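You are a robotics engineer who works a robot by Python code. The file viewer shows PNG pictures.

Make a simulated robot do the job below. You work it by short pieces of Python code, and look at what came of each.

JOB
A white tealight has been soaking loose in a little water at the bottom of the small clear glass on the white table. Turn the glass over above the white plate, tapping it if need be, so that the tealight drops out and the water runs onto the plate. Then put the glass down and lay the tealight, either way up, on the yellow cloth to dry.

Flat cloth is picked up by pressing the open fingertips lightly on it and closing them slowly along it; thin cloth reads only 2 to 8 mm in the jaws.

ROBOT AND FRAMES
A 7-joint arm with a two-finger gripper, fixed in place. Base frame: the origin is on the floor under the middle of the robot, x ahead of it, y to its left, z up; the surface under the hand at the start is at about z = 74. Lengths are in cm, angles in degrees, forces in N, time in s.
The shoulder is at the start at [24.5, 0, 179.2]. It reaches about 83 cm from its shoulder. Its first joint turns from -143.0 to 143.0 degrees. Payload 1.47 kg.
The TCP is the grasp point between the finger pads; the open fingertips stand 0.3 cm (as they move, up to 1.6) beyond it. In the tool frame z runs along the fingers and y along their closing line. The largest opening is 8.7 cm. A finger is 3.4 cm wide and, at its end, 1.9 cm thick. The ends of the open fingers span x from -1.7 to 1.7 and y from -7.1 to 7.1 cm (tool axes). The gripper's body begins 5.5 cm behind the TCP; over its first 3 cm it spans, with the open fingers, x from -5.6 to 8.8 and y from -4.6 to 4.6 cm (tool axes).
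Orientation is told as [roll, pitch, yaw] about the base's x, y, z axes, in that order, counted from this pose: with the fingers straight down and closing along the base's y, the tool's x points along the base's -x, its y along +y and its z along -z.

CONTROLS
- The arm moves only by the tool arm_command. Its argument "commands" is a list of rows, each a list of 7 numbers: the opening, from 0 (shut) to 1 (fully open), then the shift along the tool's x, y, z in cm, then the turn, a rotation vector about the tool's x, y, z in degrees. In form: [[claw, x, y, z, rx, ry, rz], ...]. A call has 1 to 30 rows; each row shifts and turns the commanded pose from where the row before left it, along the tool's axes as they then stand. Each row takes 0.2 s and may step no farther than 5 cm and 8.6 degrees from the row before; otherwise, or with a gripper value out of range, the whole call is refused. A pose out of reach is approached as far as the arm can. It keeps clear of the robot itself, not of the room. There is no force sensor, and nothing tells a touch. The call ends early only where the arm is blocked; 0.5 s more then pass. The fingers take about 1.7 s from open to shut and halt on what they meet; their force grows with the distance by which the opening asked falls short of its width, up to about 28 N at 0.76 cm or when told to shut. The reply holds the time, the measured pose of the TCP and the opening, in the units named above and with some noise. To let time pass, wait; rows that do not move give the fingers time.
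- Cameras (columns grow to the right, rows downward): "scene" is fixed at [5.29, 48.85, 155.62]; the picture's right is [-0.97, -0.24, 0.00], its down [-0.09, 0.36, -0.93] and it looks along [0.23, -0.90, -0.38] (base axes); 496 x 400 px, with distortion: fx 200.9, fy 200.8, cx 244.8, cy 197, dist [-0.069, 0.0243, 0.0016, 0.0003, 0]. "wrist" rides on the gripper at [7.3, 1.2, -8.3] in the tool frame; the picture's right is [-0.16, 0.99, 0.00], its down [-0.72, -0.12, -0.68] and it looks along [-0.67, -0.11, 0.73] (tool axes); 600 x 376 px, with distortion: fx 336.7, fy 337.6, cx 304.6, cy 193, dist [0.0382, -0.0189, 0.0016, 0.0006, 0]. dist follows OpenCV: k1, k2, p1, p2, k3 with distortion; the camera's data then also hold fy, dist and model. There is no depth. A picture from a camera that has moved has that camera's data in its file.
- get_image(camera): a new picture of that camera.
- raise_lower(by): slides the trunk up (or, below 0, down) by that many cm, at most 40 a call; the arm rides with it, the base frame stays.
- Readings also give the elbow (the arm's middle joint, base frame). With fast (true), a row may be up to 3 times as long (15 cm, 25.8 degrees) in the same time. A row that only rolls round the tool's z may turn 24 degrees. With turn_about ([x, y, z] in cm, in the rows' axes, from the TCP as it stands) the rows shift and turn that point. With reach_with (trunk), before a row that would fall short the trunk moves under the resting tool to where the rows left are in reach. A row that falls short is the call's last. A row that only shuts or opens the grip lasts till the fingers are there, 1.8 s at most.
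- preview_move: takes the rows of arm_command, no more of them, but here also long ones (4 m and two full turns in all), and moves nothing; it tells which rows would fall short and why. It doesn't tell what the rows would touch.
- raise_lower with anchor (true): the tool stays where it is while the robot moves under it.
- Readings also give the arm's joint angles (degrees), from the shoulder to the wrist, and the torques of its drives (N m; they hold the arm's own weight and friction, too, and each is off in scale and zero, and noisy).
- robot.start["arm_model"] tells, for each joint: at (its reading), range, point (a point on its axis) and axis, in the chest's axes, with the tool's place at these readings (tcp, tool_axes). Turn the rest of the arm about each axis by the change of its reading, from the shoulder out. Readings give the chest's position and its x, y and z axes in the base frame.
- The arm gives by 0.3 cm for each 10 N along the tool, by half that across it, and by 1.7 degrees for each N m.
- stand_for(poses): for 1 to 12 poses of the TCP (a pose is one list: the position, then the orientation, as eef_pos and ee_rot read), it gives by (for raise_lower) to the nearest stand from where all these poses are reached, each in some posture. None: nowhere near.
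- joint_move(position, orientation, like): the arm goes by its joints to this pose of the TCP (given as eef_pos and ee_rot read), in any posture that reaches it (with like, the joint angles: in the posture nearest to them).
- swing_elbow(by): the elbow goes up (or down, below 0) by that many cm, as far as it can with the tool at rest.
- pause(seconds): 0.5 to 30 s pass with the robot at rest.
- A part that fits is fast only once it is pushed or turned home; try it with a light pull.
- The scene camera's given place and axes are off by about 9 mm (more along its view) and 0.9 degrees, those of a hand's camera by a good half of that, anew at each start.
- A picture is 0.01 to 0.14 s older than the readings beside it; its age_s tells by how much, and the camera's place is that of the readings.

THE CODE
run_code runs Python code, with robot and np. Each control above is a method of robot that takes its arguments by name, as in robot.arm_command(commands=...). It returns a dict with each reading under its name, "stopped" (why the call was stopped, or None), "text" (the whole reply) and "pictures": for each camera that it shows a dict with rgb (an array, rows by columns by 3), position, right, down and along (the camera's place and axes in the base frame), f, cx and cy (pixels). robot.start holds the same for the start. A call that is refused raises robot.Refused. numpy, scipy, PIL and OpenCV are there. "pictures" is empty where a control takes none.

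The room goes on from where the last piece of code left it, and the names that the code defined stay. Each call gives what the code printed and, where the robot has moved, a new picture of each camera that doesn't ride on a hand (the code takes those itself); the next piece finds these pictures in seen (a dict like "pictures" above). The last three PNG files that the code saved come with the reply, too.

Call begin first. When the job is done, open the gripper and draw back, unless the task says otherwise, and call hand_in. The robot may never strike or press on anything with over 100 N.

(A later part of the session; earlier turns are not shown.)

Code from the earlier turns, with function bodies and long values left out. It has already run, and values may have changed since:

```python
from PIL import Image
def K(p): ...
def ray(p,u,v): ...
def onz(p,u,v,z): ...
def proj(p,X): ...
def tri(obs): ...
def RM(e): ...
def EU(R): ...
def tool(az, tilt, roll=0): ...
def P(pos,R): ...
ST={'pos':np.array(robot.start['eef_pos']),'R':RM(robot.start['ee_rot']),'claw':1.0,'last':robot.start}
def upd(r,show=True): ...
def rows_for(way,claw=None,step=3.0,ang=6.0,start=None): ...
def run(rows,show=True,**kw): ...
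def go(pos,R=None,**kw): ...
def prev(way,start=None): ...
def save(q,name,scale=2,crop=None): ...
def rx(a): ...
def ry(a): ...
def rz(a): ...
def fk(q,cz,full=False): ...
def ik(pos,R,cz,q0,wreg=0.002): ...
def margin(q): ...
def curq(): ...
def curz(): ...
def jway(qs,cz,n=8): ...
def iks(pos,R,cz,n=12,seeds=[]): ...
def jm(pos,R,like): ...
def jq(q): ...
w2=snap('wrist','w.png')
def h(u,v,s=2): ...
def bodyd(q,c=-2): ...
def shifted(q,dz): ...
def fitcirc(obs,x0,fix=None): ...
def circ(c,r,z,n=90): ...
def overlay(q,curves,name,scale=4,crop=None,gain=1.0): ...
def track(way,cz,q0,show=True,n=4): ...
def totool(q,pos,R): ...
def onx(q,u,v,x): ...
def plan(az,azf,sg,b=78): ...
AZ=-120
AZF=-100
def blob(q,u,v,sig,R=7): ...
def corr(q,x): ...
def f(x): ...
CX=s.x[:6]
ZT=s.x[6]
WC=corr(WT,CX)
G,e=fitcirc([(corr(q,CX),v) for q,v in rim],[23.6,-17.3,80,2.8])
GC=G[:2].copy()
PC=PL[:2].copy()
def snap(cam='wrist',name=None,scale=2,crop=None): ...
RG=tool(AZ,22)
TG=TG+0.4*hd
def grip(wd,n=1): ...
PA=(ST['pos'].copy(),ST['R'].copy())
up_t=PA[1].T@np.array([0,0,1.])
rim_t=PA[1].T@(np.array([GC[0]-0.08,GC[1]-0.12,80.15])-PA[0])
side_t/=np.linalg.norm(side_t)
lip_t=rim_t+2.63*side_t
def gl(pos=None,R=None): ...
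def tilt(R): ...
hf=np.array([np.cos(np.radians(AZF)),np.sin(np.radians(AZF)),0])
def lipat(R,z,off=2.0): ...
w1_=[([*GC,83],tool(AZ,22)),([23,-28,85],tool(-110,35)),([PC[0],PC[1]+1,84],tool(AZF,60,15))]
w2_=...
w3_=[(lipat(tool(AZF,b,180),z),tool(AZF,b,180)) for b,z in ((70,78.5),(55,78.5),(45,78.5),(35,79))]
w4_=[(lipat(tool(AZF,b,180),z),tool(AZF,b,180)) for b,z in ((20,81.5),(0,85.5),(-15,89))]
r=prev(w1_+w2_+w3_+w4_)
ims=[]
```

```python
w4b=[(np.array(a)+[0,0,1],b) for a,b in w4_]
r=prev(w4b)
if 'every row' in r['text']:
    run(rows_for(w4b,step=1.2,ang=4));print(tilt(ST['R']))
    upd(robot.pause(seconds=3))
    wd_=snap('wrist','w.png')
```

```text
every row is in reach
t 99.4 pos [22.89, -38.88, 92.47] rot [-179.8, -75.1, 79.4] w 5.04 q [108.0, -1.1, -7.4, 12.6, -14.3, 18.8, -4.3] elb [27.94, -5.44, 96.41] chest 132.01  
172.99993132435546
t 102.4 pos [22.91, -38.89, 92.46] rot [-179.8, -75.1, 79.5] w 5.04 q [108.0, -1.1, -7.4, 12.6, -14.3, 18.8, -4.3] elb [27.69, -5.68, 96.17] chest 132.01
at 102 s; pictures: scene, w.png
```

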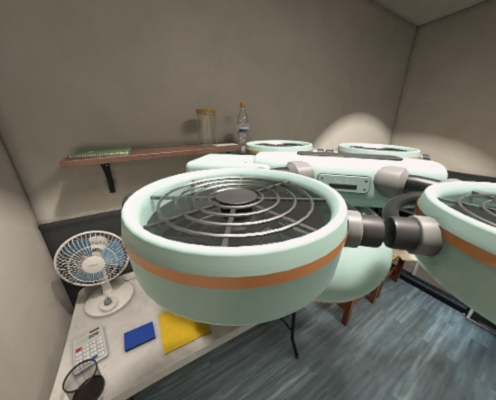

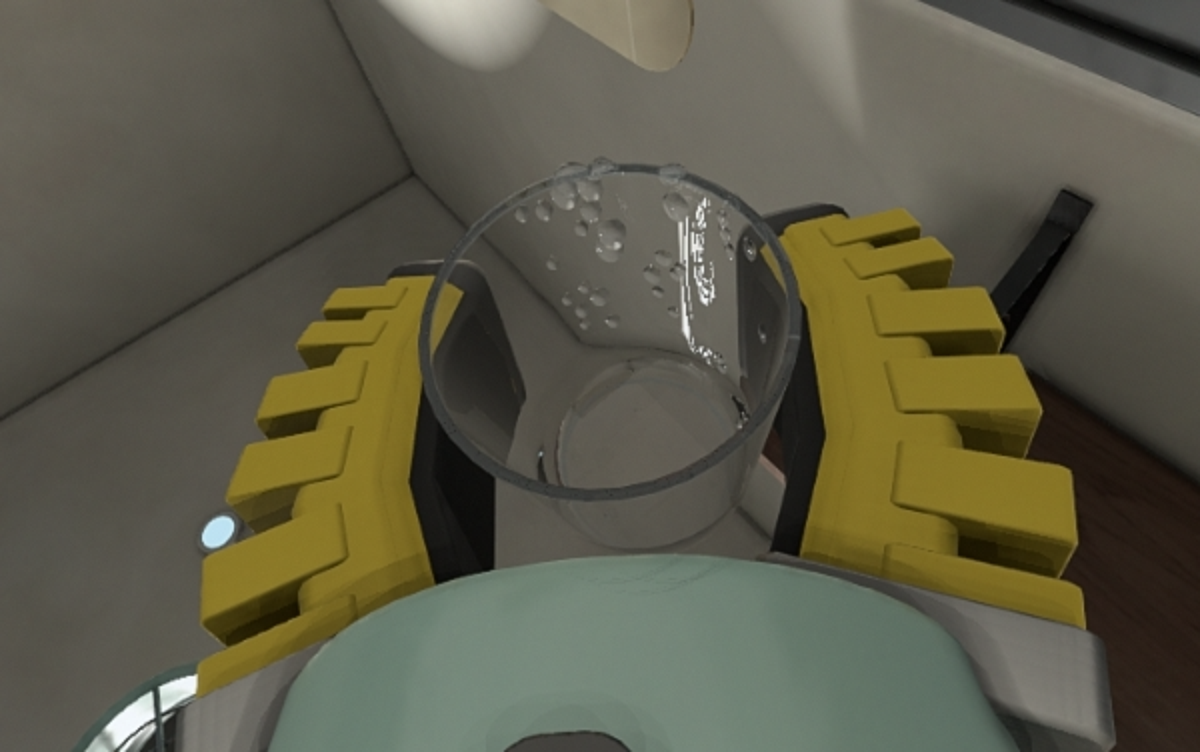

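```python
pp=np.array([PC[0],PC[1]-0.5,0])
bk=[(pp+[0,0,90],tool(AZF,10,180)),(pp+[0,0,87],tool(AZF,45,180)),(pp+[0,0,86],tool(AZF,72,180)),(pp+[0,0,86],tool(AZF,72,120)),(pp+[0,0,86],tool(AZF,70,60)),(pp+[0,1.5,86],tool(AZF,55,15)),([23,-28,86],tool(-110,35))]
r=prev(bk+[([*GC,83],RG),(TG,RG)])
if 'every row' in r['text']:
    run(rows_for(bk[:-1],step=2,ang=6));we=snap('wrist','w.png')
    run(rows_for(bk[-1:],step=2,ang=5));wf=snap('wrist','w2.png')
```

```text
every row is in reach
t 112.6 pos [22.6, -37.83, 86.04] rot [-10.7, 33.7, 61.8] w 5.04 q [70.1, -1.9, 23.5, 26.6, 23.2, -23.2, -119.9] elb [17.04, -11.4, 104.29] chest 132.01  
t 114.2 pos [22.96, -27.95, 86.1] rot [0.4, 54.9, 70.1] w 5.04 q [46.7, -11.7, 15.8, 30.8, -29.7, -26.3, -91.1] elb [16.79, -1.84, 101.49] chest 132.0
at 114 s; pictures: scene, w.png, w2.png
```

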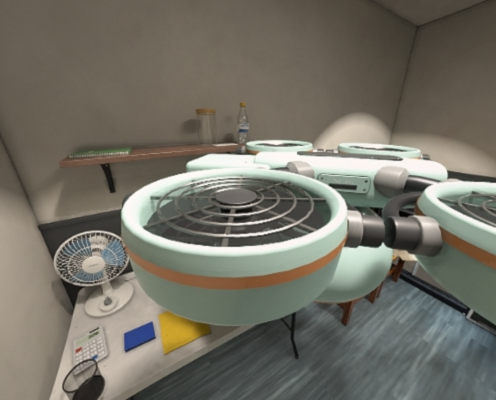

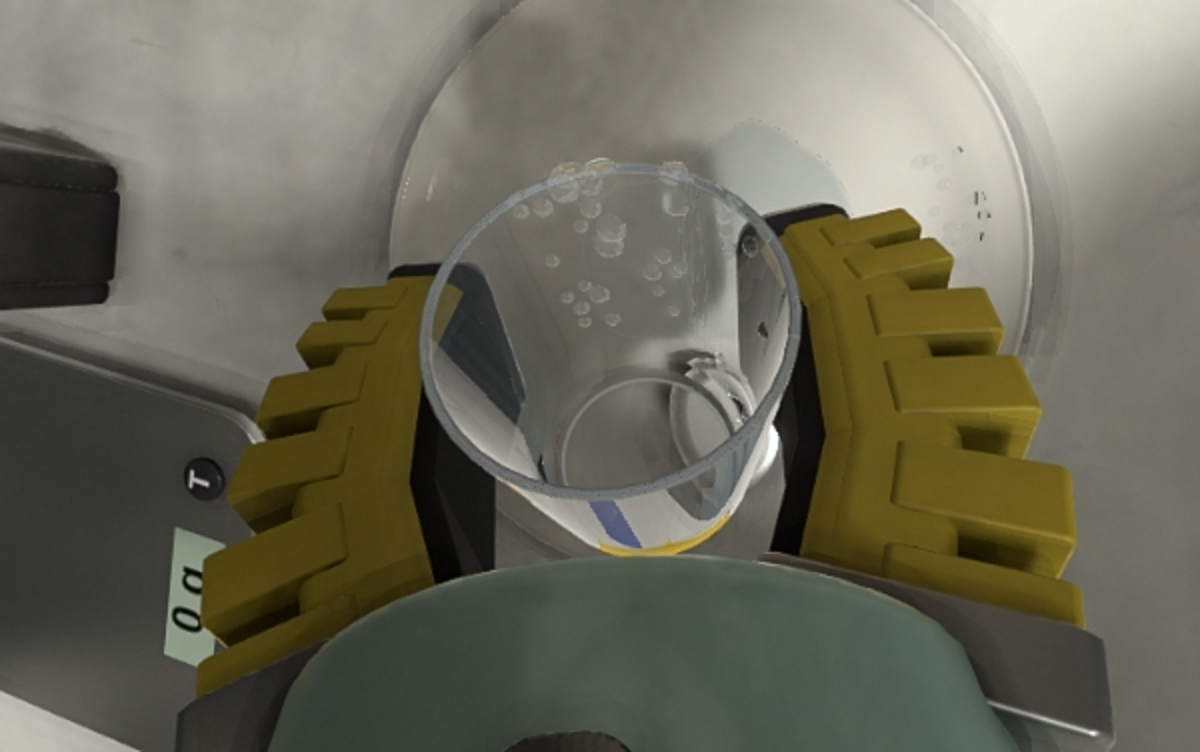

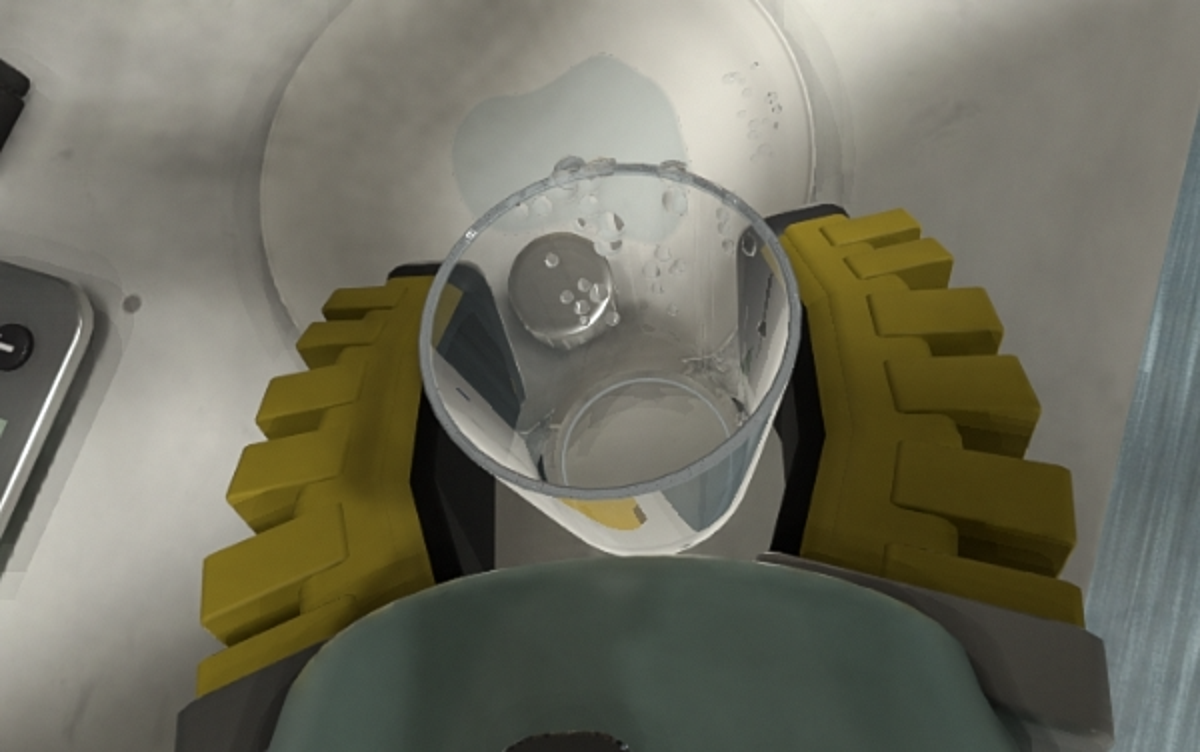

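```python
TP=PA[0].copy()
wy=[([23.3,-21,82.5],tool(-117,24)),(TP+[0,0,2],RG)]
r=prev(wy+[(TP,RG),(TP-7*RG[:,2]+[0,0,1],RG)])
if 'every row' in r['text']:
    run(rows_for(wy,step=1.5,ang=3));wg=snap('wrist');overlay(wg,[gl()],'w.png',2)
```

```text
every row is in reach
t 117.1 pos [23.53, -17.38, 80.0] rot [0.1, 68.1, 60.5] w 5.04 q [32.9, -8.9, -10.6, 19.9, -95.0, -26.1, -55.4] elb [23.58, 8.07, 98.09] chest 132.0
at 117 s; pictures: scene, w.png
```

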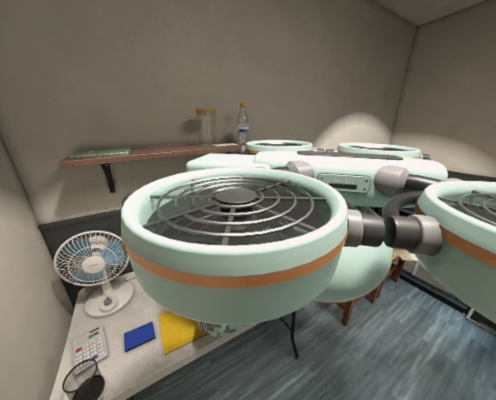

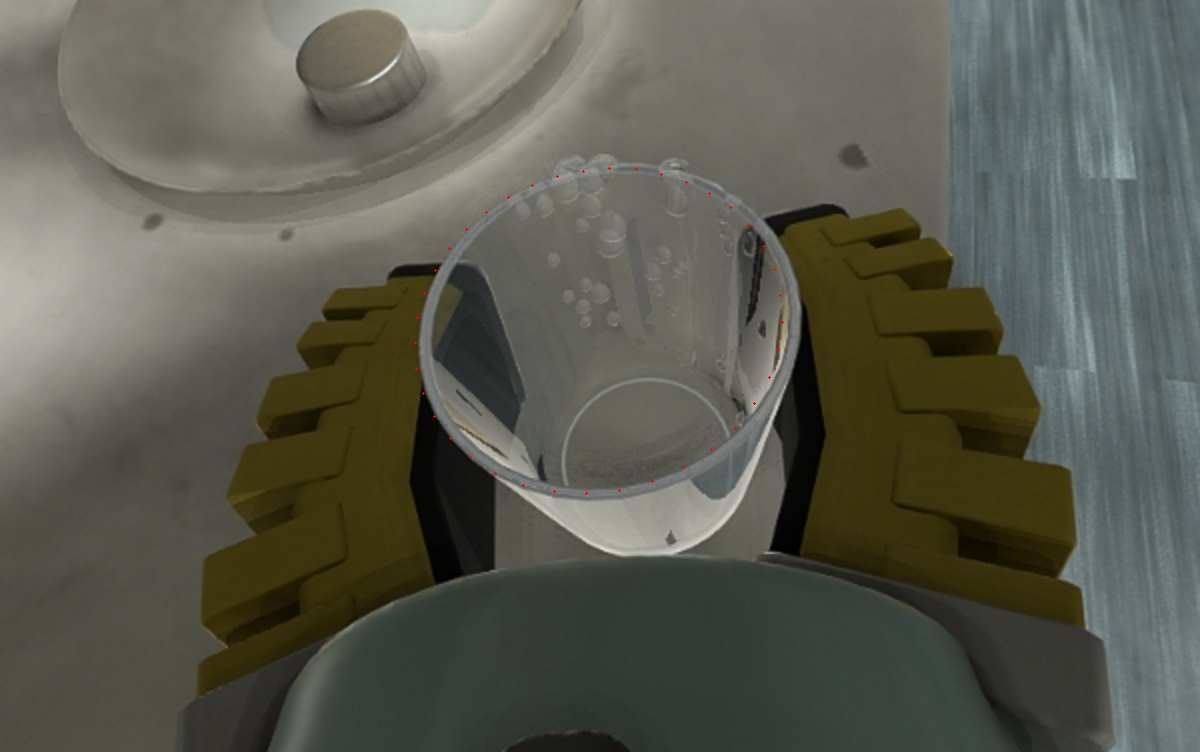

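```python
go(TP+[0,0,0.3],RG,step=0.5)
go(TP+[0,0,-0.05],RG,step=0.15)
a_=snap('wrist')['rgb']
grip(5.6,2);grip(8.7,2)
b_=snap('wrist')['rgb']
go(TP-7*RG[:,2]+[0,0,1],RG,step=1.5)
wh=snap('wrist');overlay(wh,[circ(GC,G[3],G[2],40),circ(GC,2.2,ZT,40)],'w.png',2)
Image.fromarray(np.hstack([a_,b_])).save('m.png')
```

```text
t 118.1 pos [23.46, -17.42, 78.27] rot [-0.6, 67.8, 59.1] w 5.04 q [33.9, -7.9, -9.3, 18.0, -93.3, -26.2, -50.4] elb [24.24, 7.05, 97.17] chest 131.99  
t 119.1 pos [23.49, -17.27, 78.01] rot [0.1, 68.2, 60.0] w 5.04 q [33.7, -7.6, -9.1, 17.4, -93.3, -26.3, -49.1] elb [24.45, 7.28, 97.22] chest 132.0  
t 120.3 pos [23.48, -17.28, 78.01] rot [0.9, 67.9, 61.1] w 5.81 q [33.8, -7.7, -9.2, 17.6, -93.2, -26.2, -50.0] elb [24.42, 7.13, 97.23] chest 132.0  
t 121.3 pos [23.47, -17.27, 78.01] rot [0.9, 67.8, 61.2] w 8.67 q [33.8, -7.7, -9.2, 17.6, -93.2, -26.2, -50.0] elb [24.42, 7.13, 97.23] chest 132.0  
t 122.8 pos [26.64, -11.61, 81.53] rot [-0.2, 68.2, 59.9] w 8.67 q [24.8, -8.5, -18.8, 19.2, -106.2, -29.7, -51.4] elb [25.83, 11.57, 100.08] chest 131.89
at 123 s; pictures: scene, w.png, m.png
```

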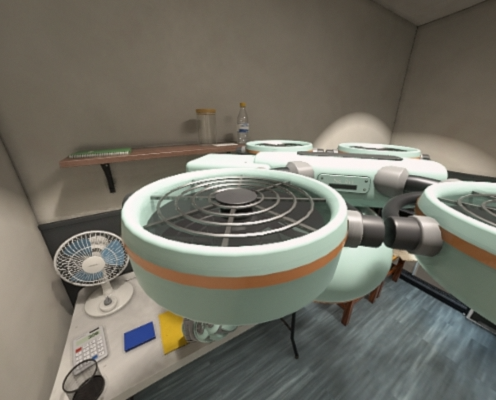

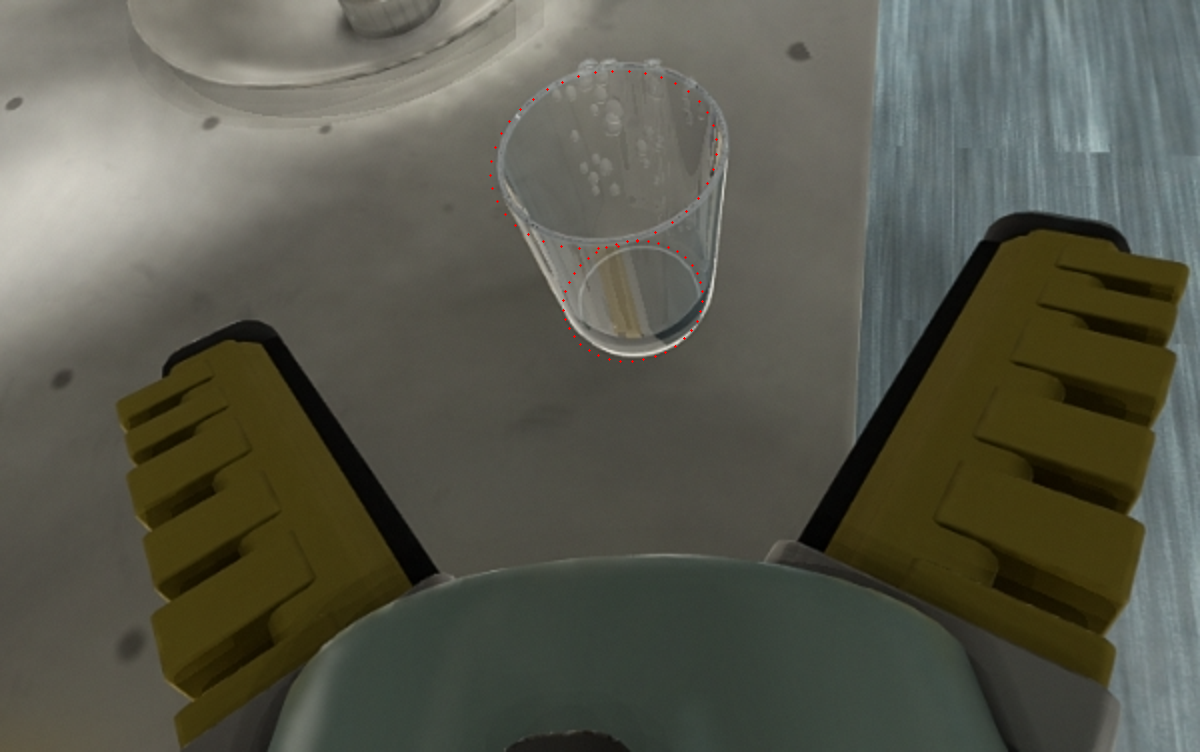

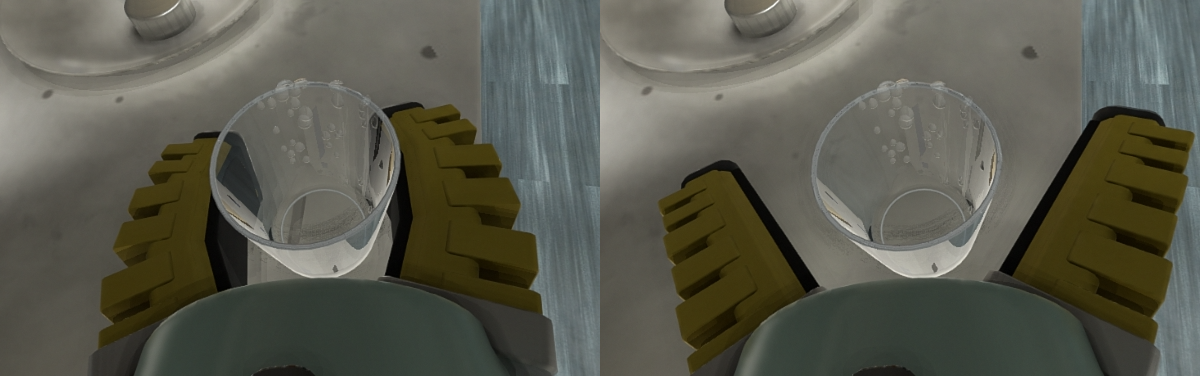

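```python
upd(robot.raise_lower(by=10))
wy=[([23,-22,91],tool(-110,35)),([21,-31,88],tool(-100,50))]
r=prev(wy)
if 'every row' in r['text']:
    go(*wy[0]);v1=snap('wrist','w.png')
    go(*wy[1]);v2=snap('wrist','w2.png')
```

```text
t 124.6 pos [26.61, -11.74, 91.59] rot [0.0, 68.2, 59.6] w 8.67 q [25.4, -8.6, -18.8, 19.2, -106.7, -29.5, -51.4] elb [25.6, 11.34, 110.2] chest 141.97  
every row is in reach
t 126.5 pos [22.86, -21.99, 91.02] rot [-0.2, 55.2, 69.7] w 8.67 q [71.0, -12.4, -8.6, 26.3, -74.9, -10.8, -102.8] elb [26.09, 8.48, 109.83] chest 141.99  
t 127.9 pos [21.3, -30.99, 87.98] rot [0.1, 39.7, 80.3] w 8.67 q [64.7, -6.7, 15.6, 23.9, -2.7, -15.5, -125.0] elb [16.98, -3.95, 109.66] chest 142.14
at 128 s; pictures: scene, w.png, w2.png
```

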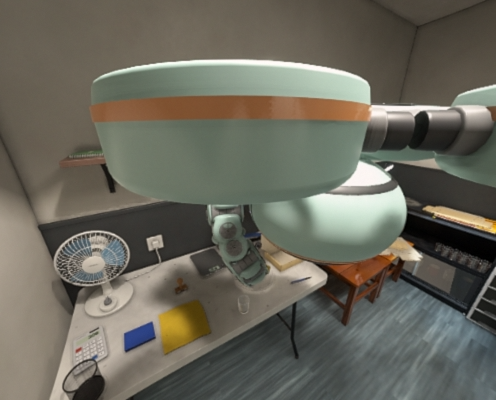

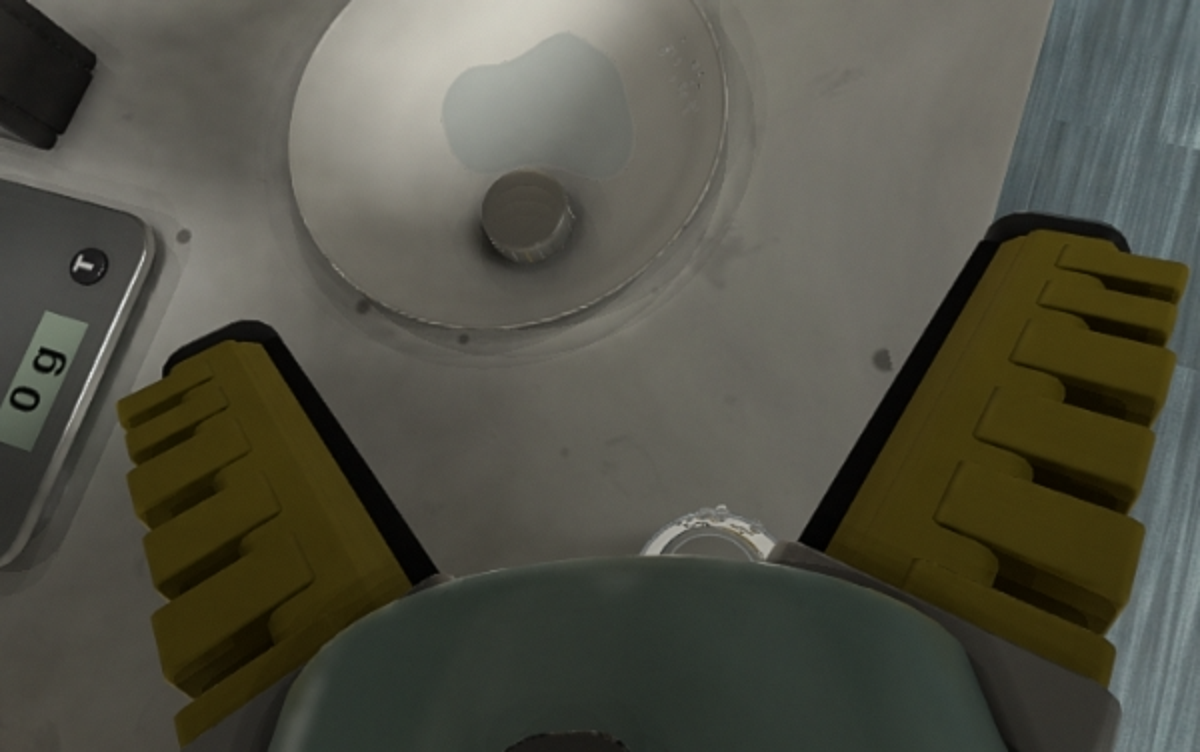

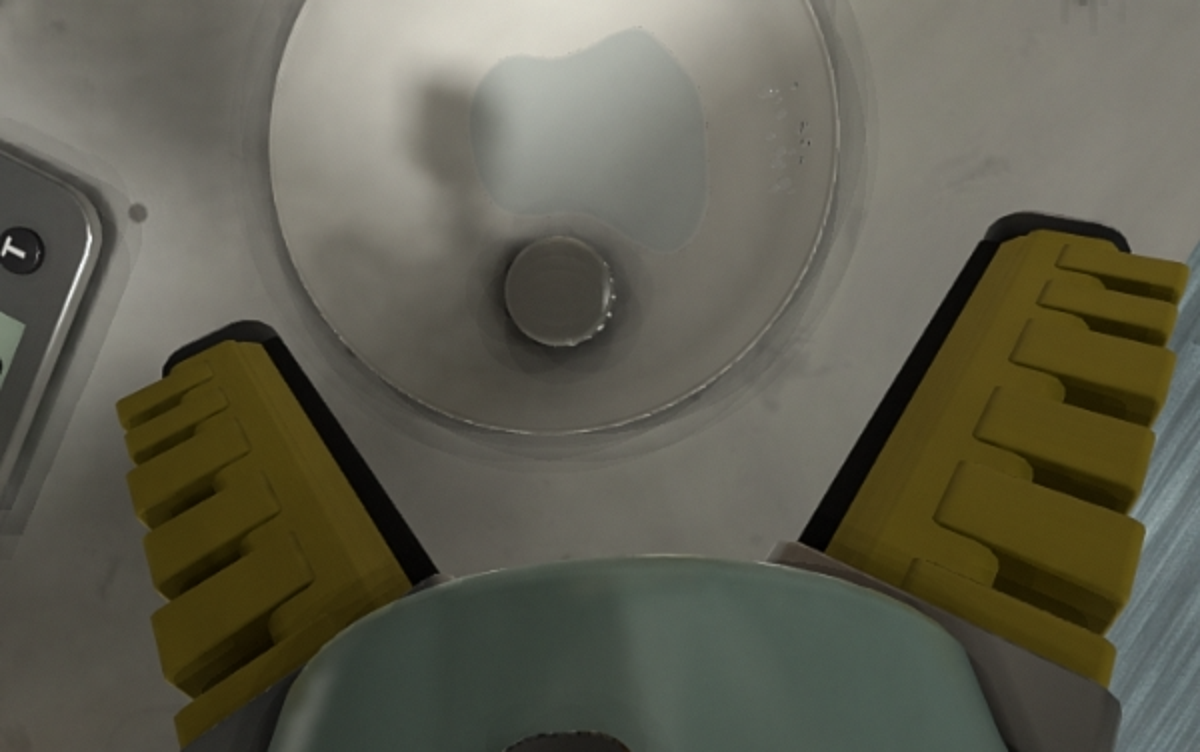

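```python
tl=[(wg,[(296,68),(362,10),(408,38),(335,92),(385,72),(320,27)]),(v1,[(482,212),(526,170),(568,208),(524,251)]),(v2,[(505,291),(557,236),(609,290),(557,346)])]
T,e=fitcirc(tl,[22,-34,76.2,1.9]);print(T,e)
def zoomat(q,X,curves,rad=45,sc=6):
    u,v=proj(q,X)[0];u,v=int(u),int(v)
    overlay(q,curves,'t.png',sc,(u-rad,v-rad,u+rad,v+rad),1.5);return np.array(Image.open('t.png'))
cv=[circ(T,T[3],T[2],30),circ(T,T[3],T[2]-1.5,30)]
Image.fromarray(np.hstack([zoomat(q,T[:3],cv) for q in (wg,v1,v2)])).save('m.png')
# puddle features for the plate's floor height
print(tri([(v1,*h(565,33)),(v2,*h(637,28))]),tri([(v1,*h(700,73)),(v2,*h(805,127))]))
```

```text
[ 23.56 -33.9   76.27   1.85] 0.1428208542547631
(array([ 18.26, -42.41,  74.09]), [array([-0.6,  0.2]), array([ 0.8, -0.1])]) (array([ 13.62, -37.16,  74.11]), [array([ 0.2, -0.1]), array([-0.3,  0.1])])
at 128 s; pictures: t.png, m.png
```

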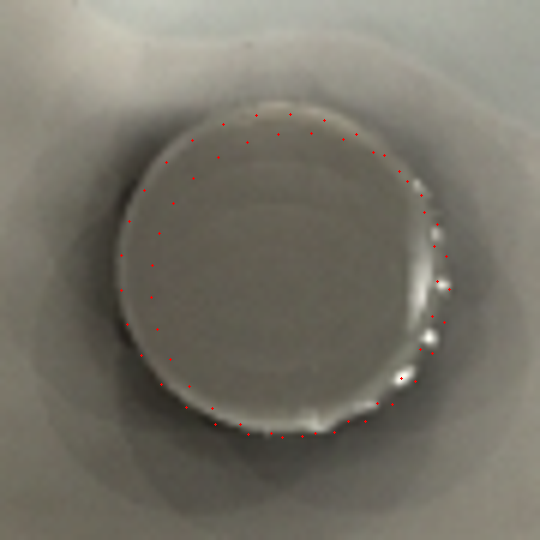

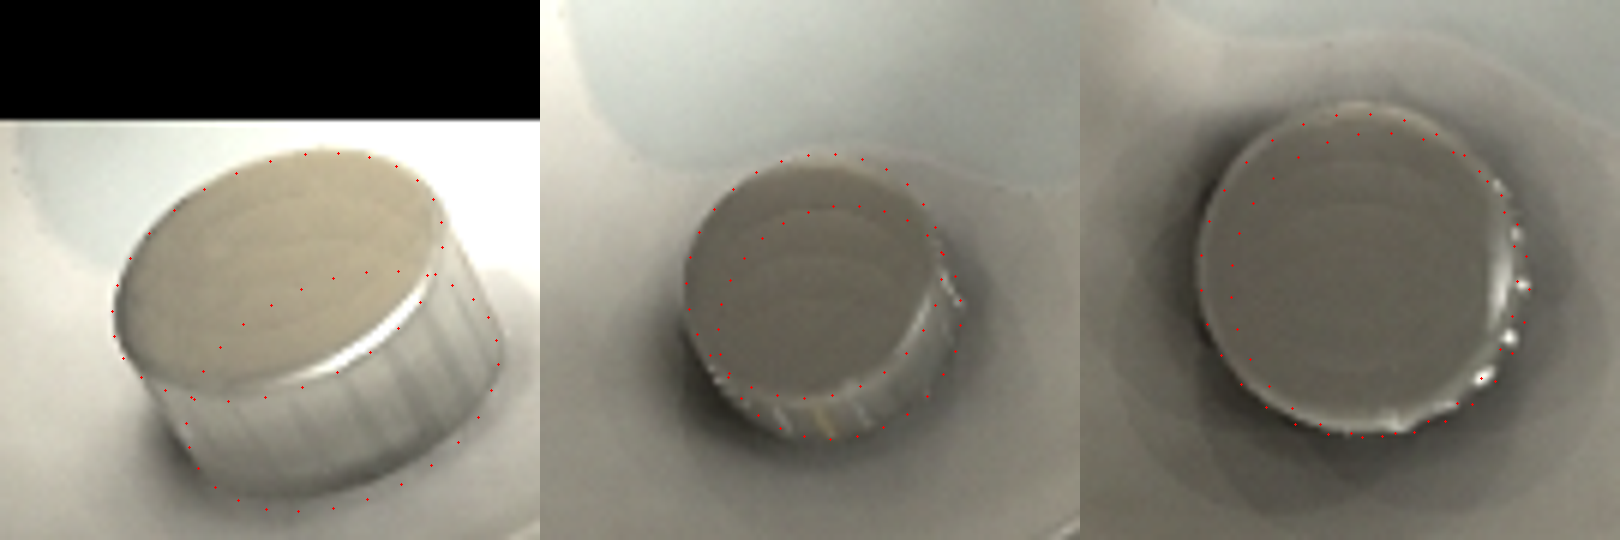

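```python
TC=np.array([23.56,-33.93]);RT=tool(-100,90,180)
wy=[([*TC,88],tool(-100,72,60)),([*TC,88],tool(-100,80,120)),([*TC,87],RT)]
track([(ST['pos'],ST['R'])]+wy,142,curq())
r=prev(wy)
if 'every row' in r['text']:
    run(rows_for(wy,step=2,ang=7));grip(5.2,2)
    upd(robot.raise_lower(by=-6))
    v3=snap('wrist');overlay(v3,[circ(TC,1.87,76.25,30),circ(TC,1.87,74.8,30)],'w.png',2,None,1.2)
```

```text
[ 21. -31.  88.] [  65.   -7.   16.   24.   -3.  -16. -125.] e 0.0 m 41 b 23.4 minz 97
   [ 24. -34.  88.] [ 79.   1.   8.  22.   9. -25. -99.] e 0.0 m 41 b 24.6 minz 100
   [ 24. -34.  88.] [ 89.   3.   1.  21.   0. -28. -49.] e 0.0 m 32 b 24.6 minz 100
   [ 24. -34.  87.] [ 97.   7.  -4.  17.  -7. -30.   6.] e 0.0 m 28 b 24.4 minz 99
every row is in reach
t 134.0 pos [23.33, -33.91, 87.01] rot [0.1, -0.2, -100.2] w 8.67 q [111.2, 6.5, -12.9, 16.1, -24.0, -28.7, -0.1] elb [26.11, -18.1, 112.45] chest 141.92  
t 135.3 pos [23.48, -33.9, 86.98] rot [0.1, -0.1, -100.2] w 5.33 q [111.1, 6.5, -12.9, 16.1, -24.1, -28.7, 0.0] elb [26.45, -18.41, 112.55] chest 141.92  
t 136.7 pos [23.46, -33.77, 80.97] rot [0.1, -0.2, -100.2] w 5.33 q [112.4, 6.5, -13.6, 15.8, -25.4, -28.4, -0.4] elb [26.33, -18.31, 106.66] chest 136.06
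at 137 s; pictures: scene, w.png
```

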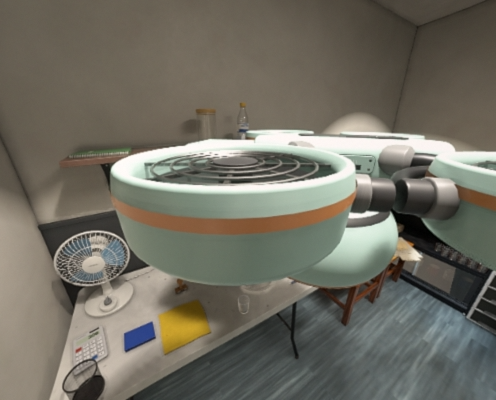

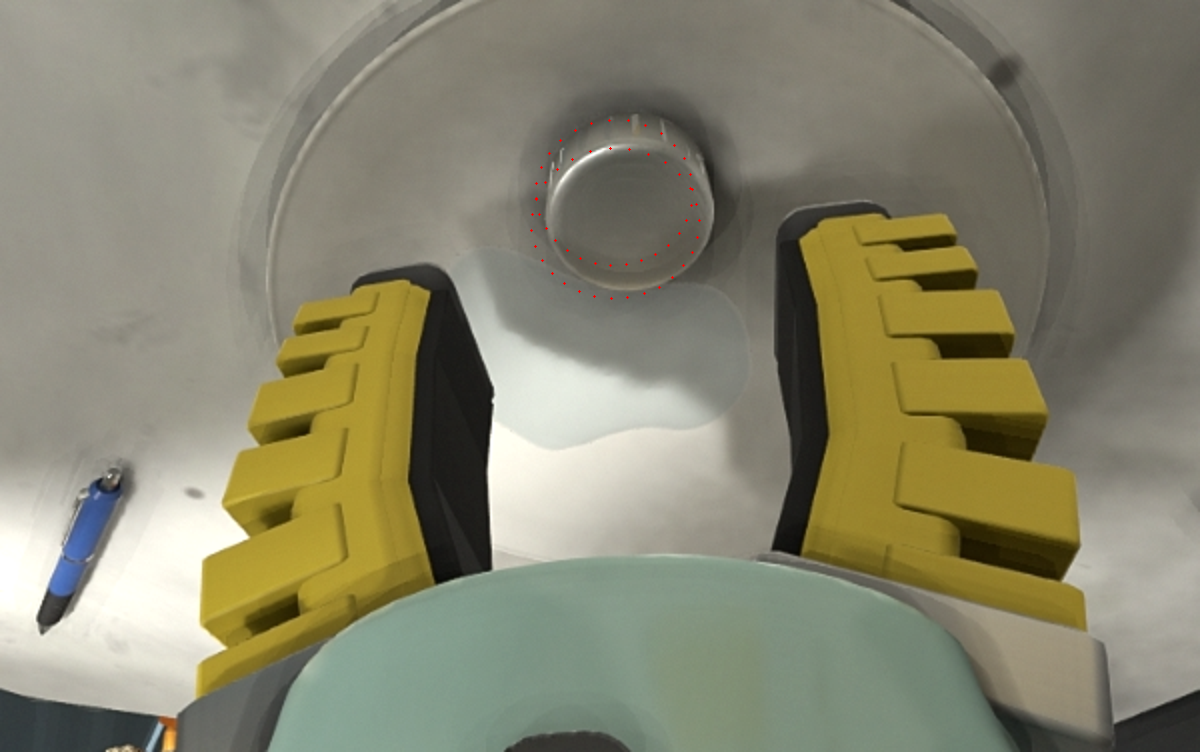

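```python
for uv in ((420,263),(365,274),(445,272),(860,202),(795,209),(492,397),(775,357)):
    print(uv,onx(WC,*h(*uv),1.6),onx(WC,*h(*uv),-1.6))
T2,e=fitcirc([(v3,[(546,210),(714,208),(628,290),(630,143)])],[23.5,-33.9,76.25,1.87],fix={2:76.25});print(T2,e)
TC=(TC+T2[:2])/2;print(TC)
go([*TC,78.0],RT,step=0.8)
v4=snap('wrist');overlay(v4,[circ(TC,1.87,76.25,30),circ(TC,1.87,74.8,30)],'w.png',2,None,1.2)
```

```text
(420, 263) [ 1.6  -3.26  1.42] [-1.6  -5.56  6.87]
(365, 274) [ 1.6  -4.23  1.3 ] [-1.6  -7.05  6.7 ]
(445, 272) [ 1.6  -2.74  1.01] [-1.6  -4.75  6.26]
(860, 202) [1.6  4.15 1.36] [-1.6   5.89  6.79]
(795, 209) [1.6  3.14 1.44] [-1.6   4.34  6.91]
(492, 397) [ 1.6  -1.52 -2.21] [-1.6  -2.86  1.27]
(775, 357) [ 1.6   2.19 -2.09] [-1.6   2.86  1.46]
[ 23.93 -33.88  76.25   1.83] 0.03720356184761253
[ 23.74 -33.9 ]
t 137.9 pos [23.74, -33.93, 78.03] rot [-0.2, 0.3, -99.9] w 5.33 q [113.8, 8.5, -12.4, 11.0, -23.4, -24.5, 4.4] elb [24.98, -19.71, 106.47] chest 136.06
at 138 s; pictures: scene, w.png
```

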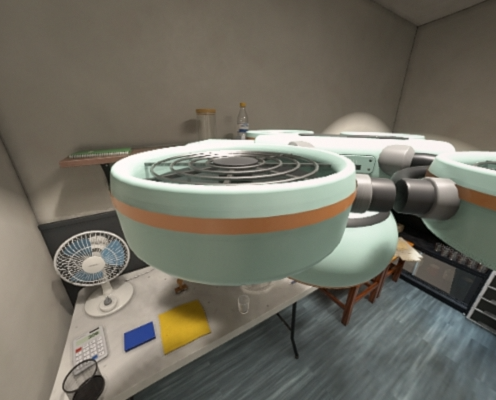

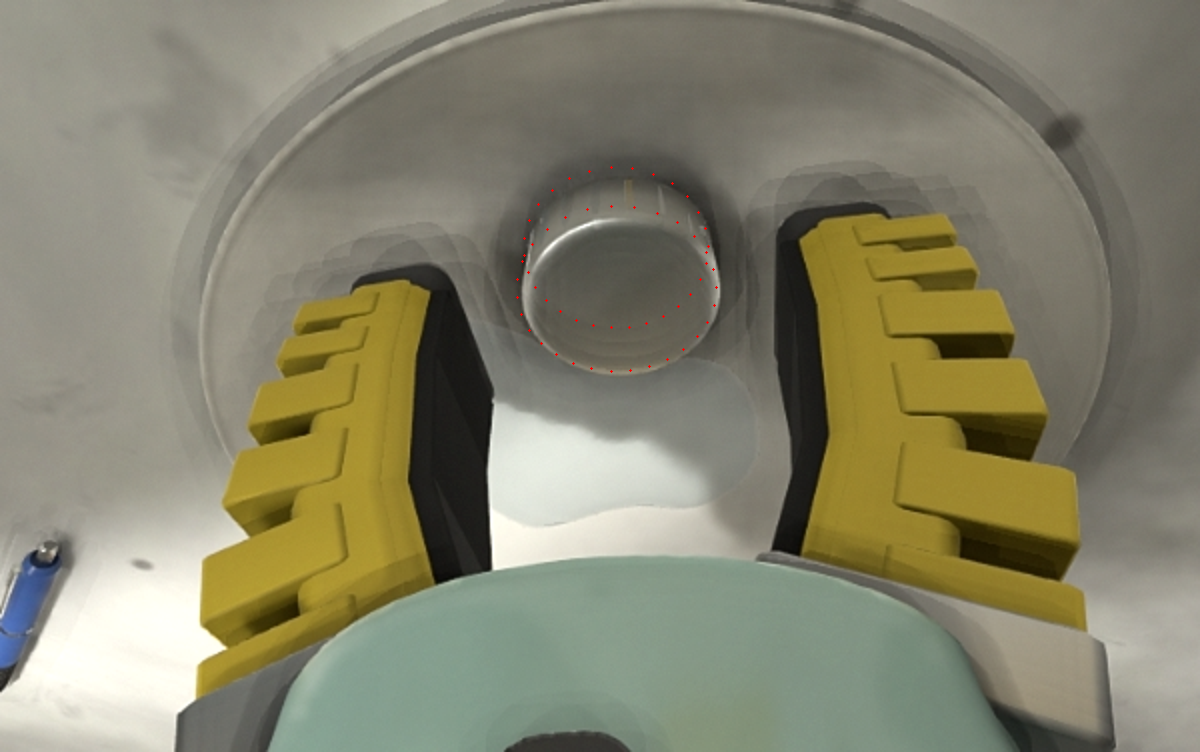

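```python
go([TC[0],TC[1]+0.05,76.72],RT,step=0.35)
a_=snap('wrist')['rgb']
grip(4.1,2);grip(3.2,3)
v5=snap('wrist');PT=(ST['pos'].copy(),ST['R'].copy())
Image.fromarray(np.hstack([a_,v5['rgb']])).resize((1800,564),Image.BICUBIC).save('m.png')
```

```text
t 139.1 pos [23.87, -33.93, 76.65] rot [0.0, -0.2, -99.7] w 5.33 q [114.0, 9.2, -11.8, 9.1, -22.4, -22.5, 6.0] elb [24.8, -19.79, 106.27] chest 136.06  
t 140.1 pos [23.85, -33.94, 76.66] rot [0.0, -0.2, -99.8] w 4.28 q [114.0, 9.2, -11.8, 9.1, -22.4, -22.6, 6.0] elb [24.8, -19.79, 106.27] chest 136.06  
t 141.3 pos [23.85, -33.95, 76.67] rot [0.0, -0.2, -99.8] w 3.41 q [114.0, 9.2, -11.8, 9.1, -22.4, -22.6, 6.0] elb [24.8, -19.79, 106.27] chest 136.06
at 141 s; pictures: scene, m.png
```

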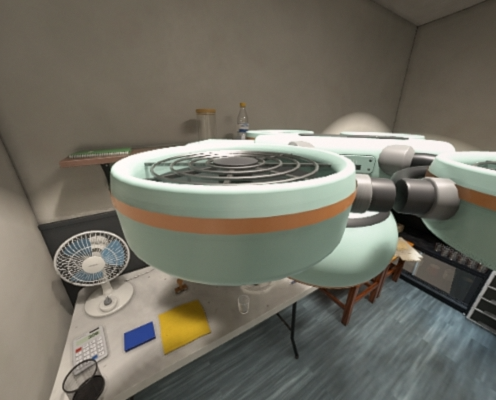

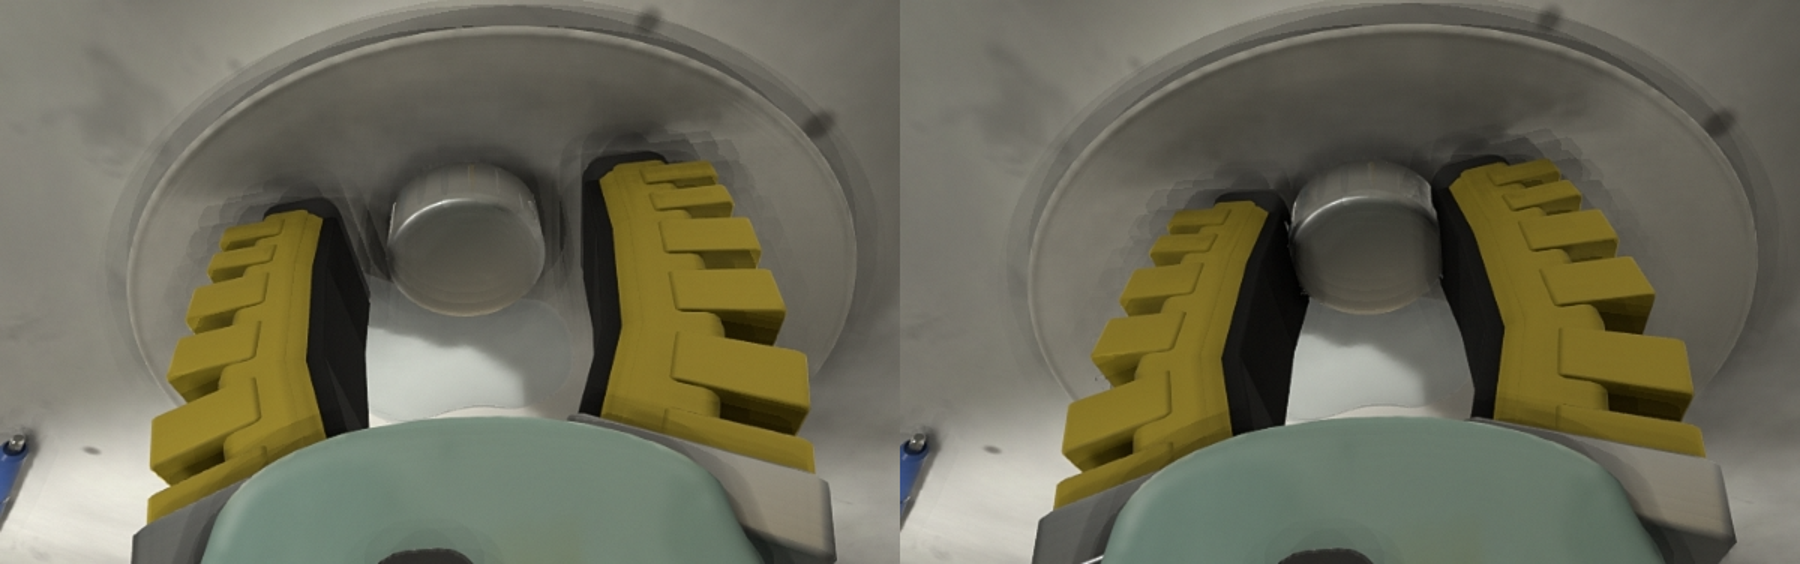

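```python
grip(2.8,3)
a_=snap('wrist')['rgb'];PT=(ST['pos'].copy(),ST['R'].copy())
go(ST['pos']+[0,0,2.5],RT,step=0.6)
upd(robot.pause(seconds=1.5))
v6=snap('wrist')
Image.fromarray(np.hstack([a_,v6['rgb']])).resize((1800,564),Image.BICUBIC).save('m.png')
for n,q,uv in (('c3',w2,(425,295)),('c4',w2,(628,502))): print(n,onz(corr(q,CX),*h(*uv),74.1))
```

```text
t 142.8 pos [23.75, -33.93, 76.76] rot [0.0, -0.3, -99.8] w 3.23 q [114.0, 9.2, -11.8, 9.2, -22.5, -22.6, 6.0] elb [24.8, -19.79, 106.27] chest 136.06  
t 144.6 pos [23.76, -33.91, 79.19] rot [0.1, -0.2, -100.3] w 3.21 q [112.3, 7.4, -12.5, 13.5, -23.4, -26.3, 2.6] elb [25.49, -18.97, 106.4] chest 136.06  
t 146.1 pos [23.72, -33.89, 79.18] rot [0.2, -0.2, -100.3] w 3.21 q [112.3, 7.4, -12.5, 13.5, -23.4, -26.3, 2.5] elb [25.49, -18.97, 106.4] chest 136.06  
c3 [34.02 -2.52 74.1 ]
c4 [47.47 10.34 74.1 ]
at 146 s; pictures: scene, m.png
```

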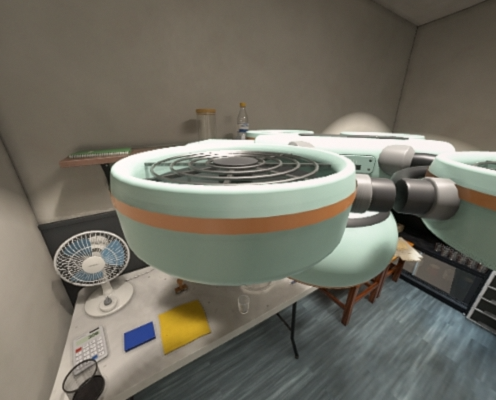

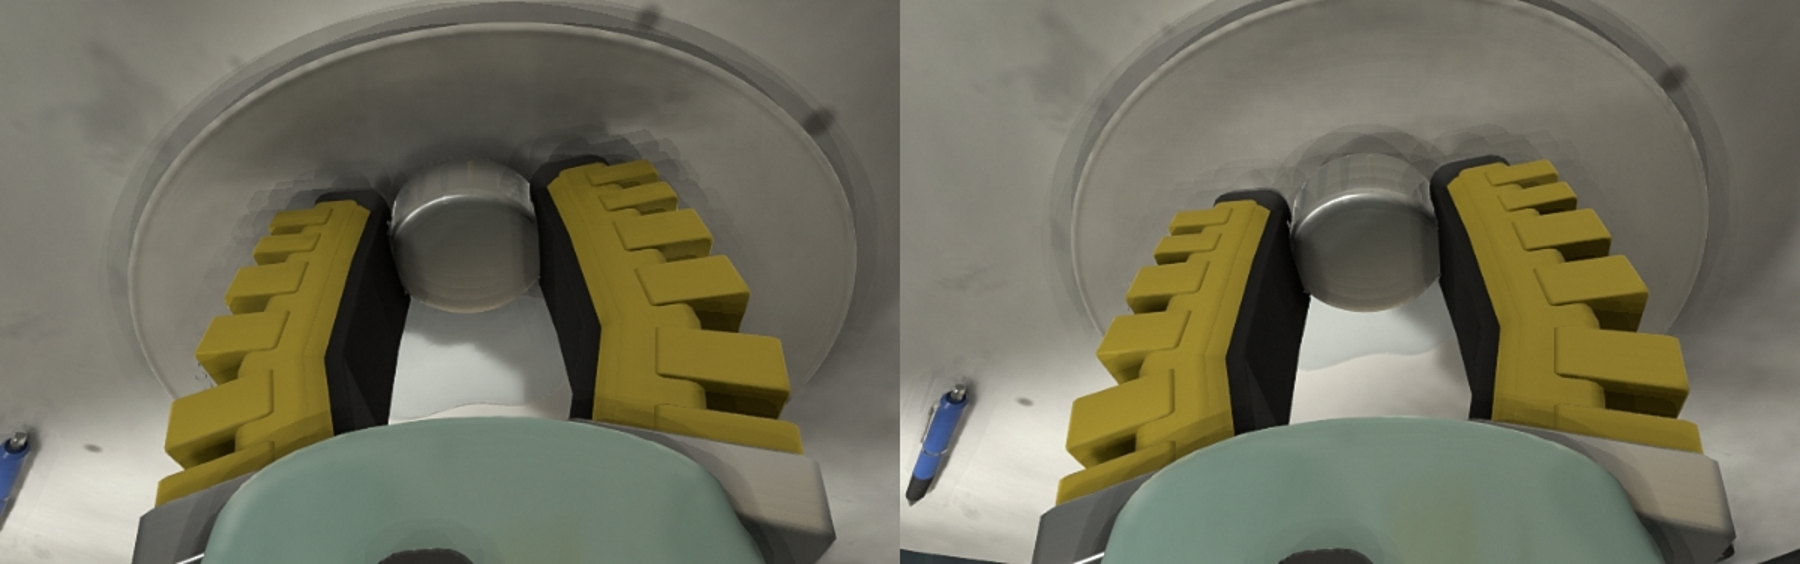

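```python
upd(robot.raise_lower(by=6))
RC=tool(-20,90,180)
wy=[([38,-24,85.5],tool(-62,90,180)),([46.8,-3,84],RC)]
track([(ST['pos'],ST['R'])]+wy+[([46.8,-3,76],RC)],curz(),curq())
r=prev(wy+[([46.8,-3,76],RC)])
if 'every row' in r['text']:
    run(rows_for(wy,step=2,ang=5));v7=snap('wrist','w.png');snap('scene','s.png',5,(120,230,300,380))
```

```text
t 147.5 pos [23.71, -33.98, 85.22] rot [0.2, -0.2, -100.3] w 3.21 q [113.6, 7.2, -13.4, 13.7, -25.0, -26.5, 2.0] elb [25.74, -18.75, 112.23] chest 141.77  
   [ 24. -34.  85.] [114.   7. -13.  14. -25. -26.   2.] e 0.0 m 27 b 23.9 minz 97
   [ 38. -24.  86.] [ 87.   0. -19.  20. -38. -28. -19.] e 0.0 m 33 b 24.5 minz 98
   [47. -3. 84.] [ 46.  -5. -25.  21. -51. -24. -23.] e 0.0 m 22 b 23.7 minz 96
   [47. -3. 76.] [ 54.  -0. -16.  11. -42. -18.  -6.] e 0.0 m 40 b 24.5 minz 88
every row is in reach
t 152.1 pos [46.73, -2.79, 84.19] rot [0.2, 0.0, -19.6] w 3.21 q [54.2, -6.1, -27.9, 20.4, -58.4, -22.5, -27.1] elb [37.4, 7.32, 113.75] chest 142.23
at 152 s; pictures: scene, w.png, s.png
```

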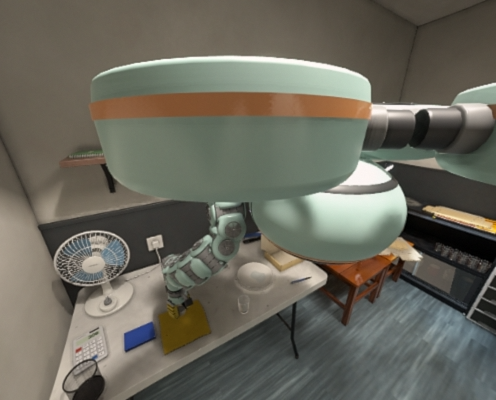

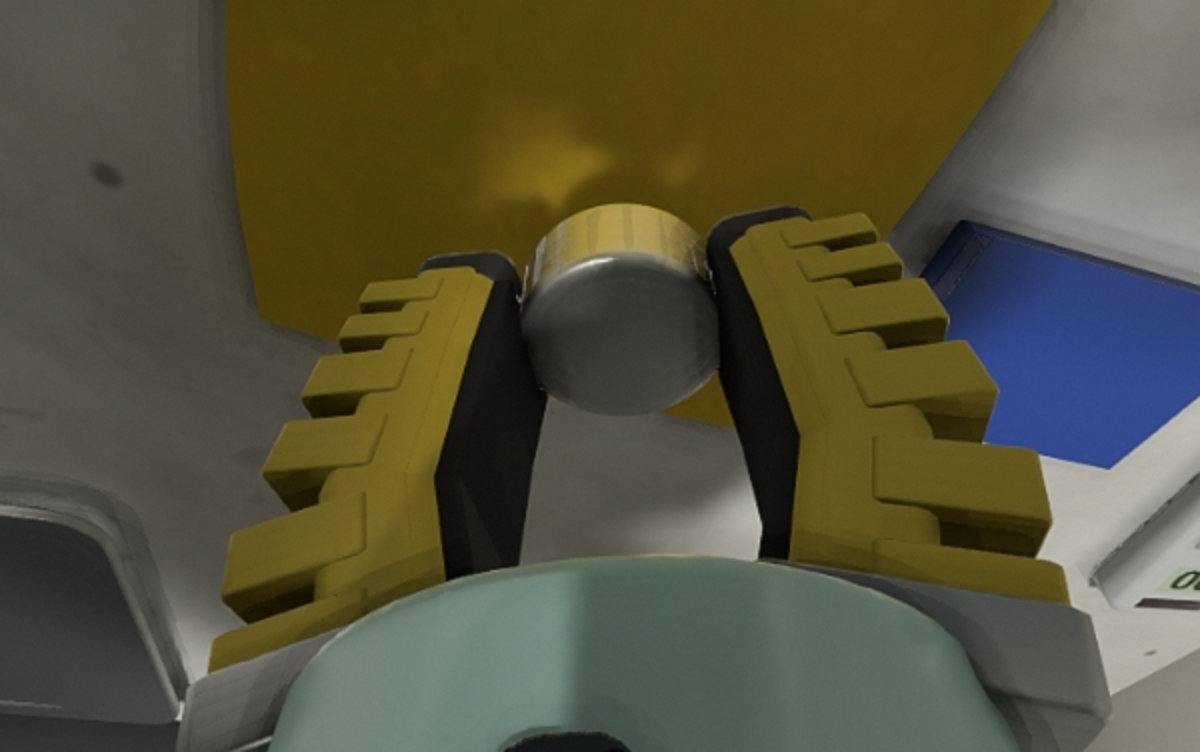

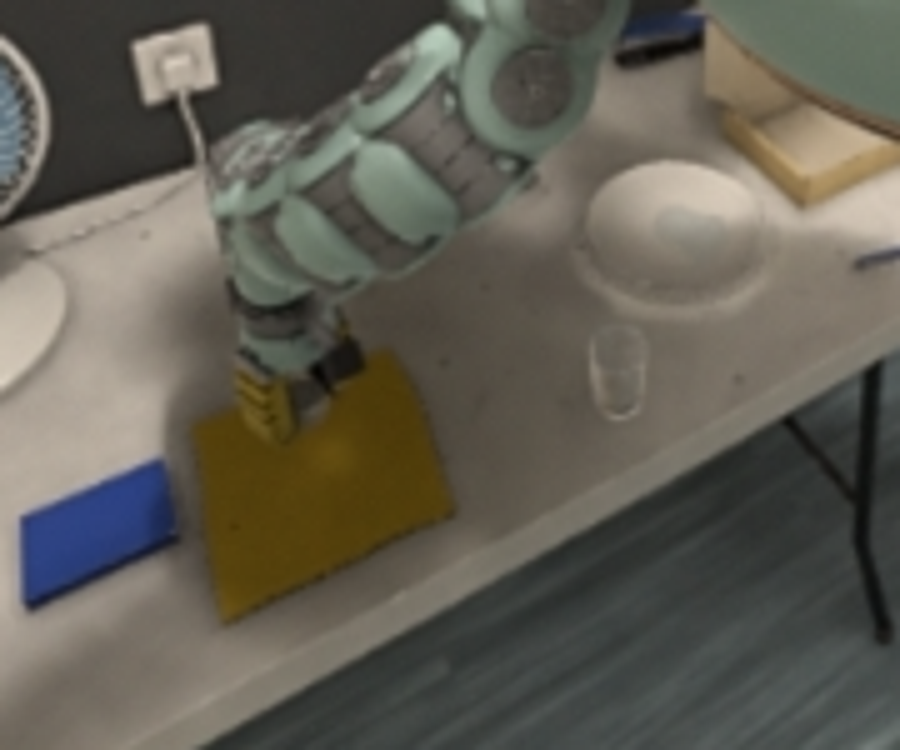

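```python
print(onz(v7,*h(260,318),74.1))
go([47,-3,78.2],RC,step=1.2)
v8=snap('wrist');overlay(v8,[],'w.png',2,None,1.4)
```

```text
[ 46.65 -16.45  74.1 ]
t 153.6 pos [47.04, -2.9, 78.22] rot [0.0, 0.3, -20.3] w 3.21 q [63.9, -2.8, -20.6, 12.9, -52.7, -18.4, -13.8] elb [36.87, 3.85, 110.08] chest 142.23
at 154 s; pictures: scene, w.png
```

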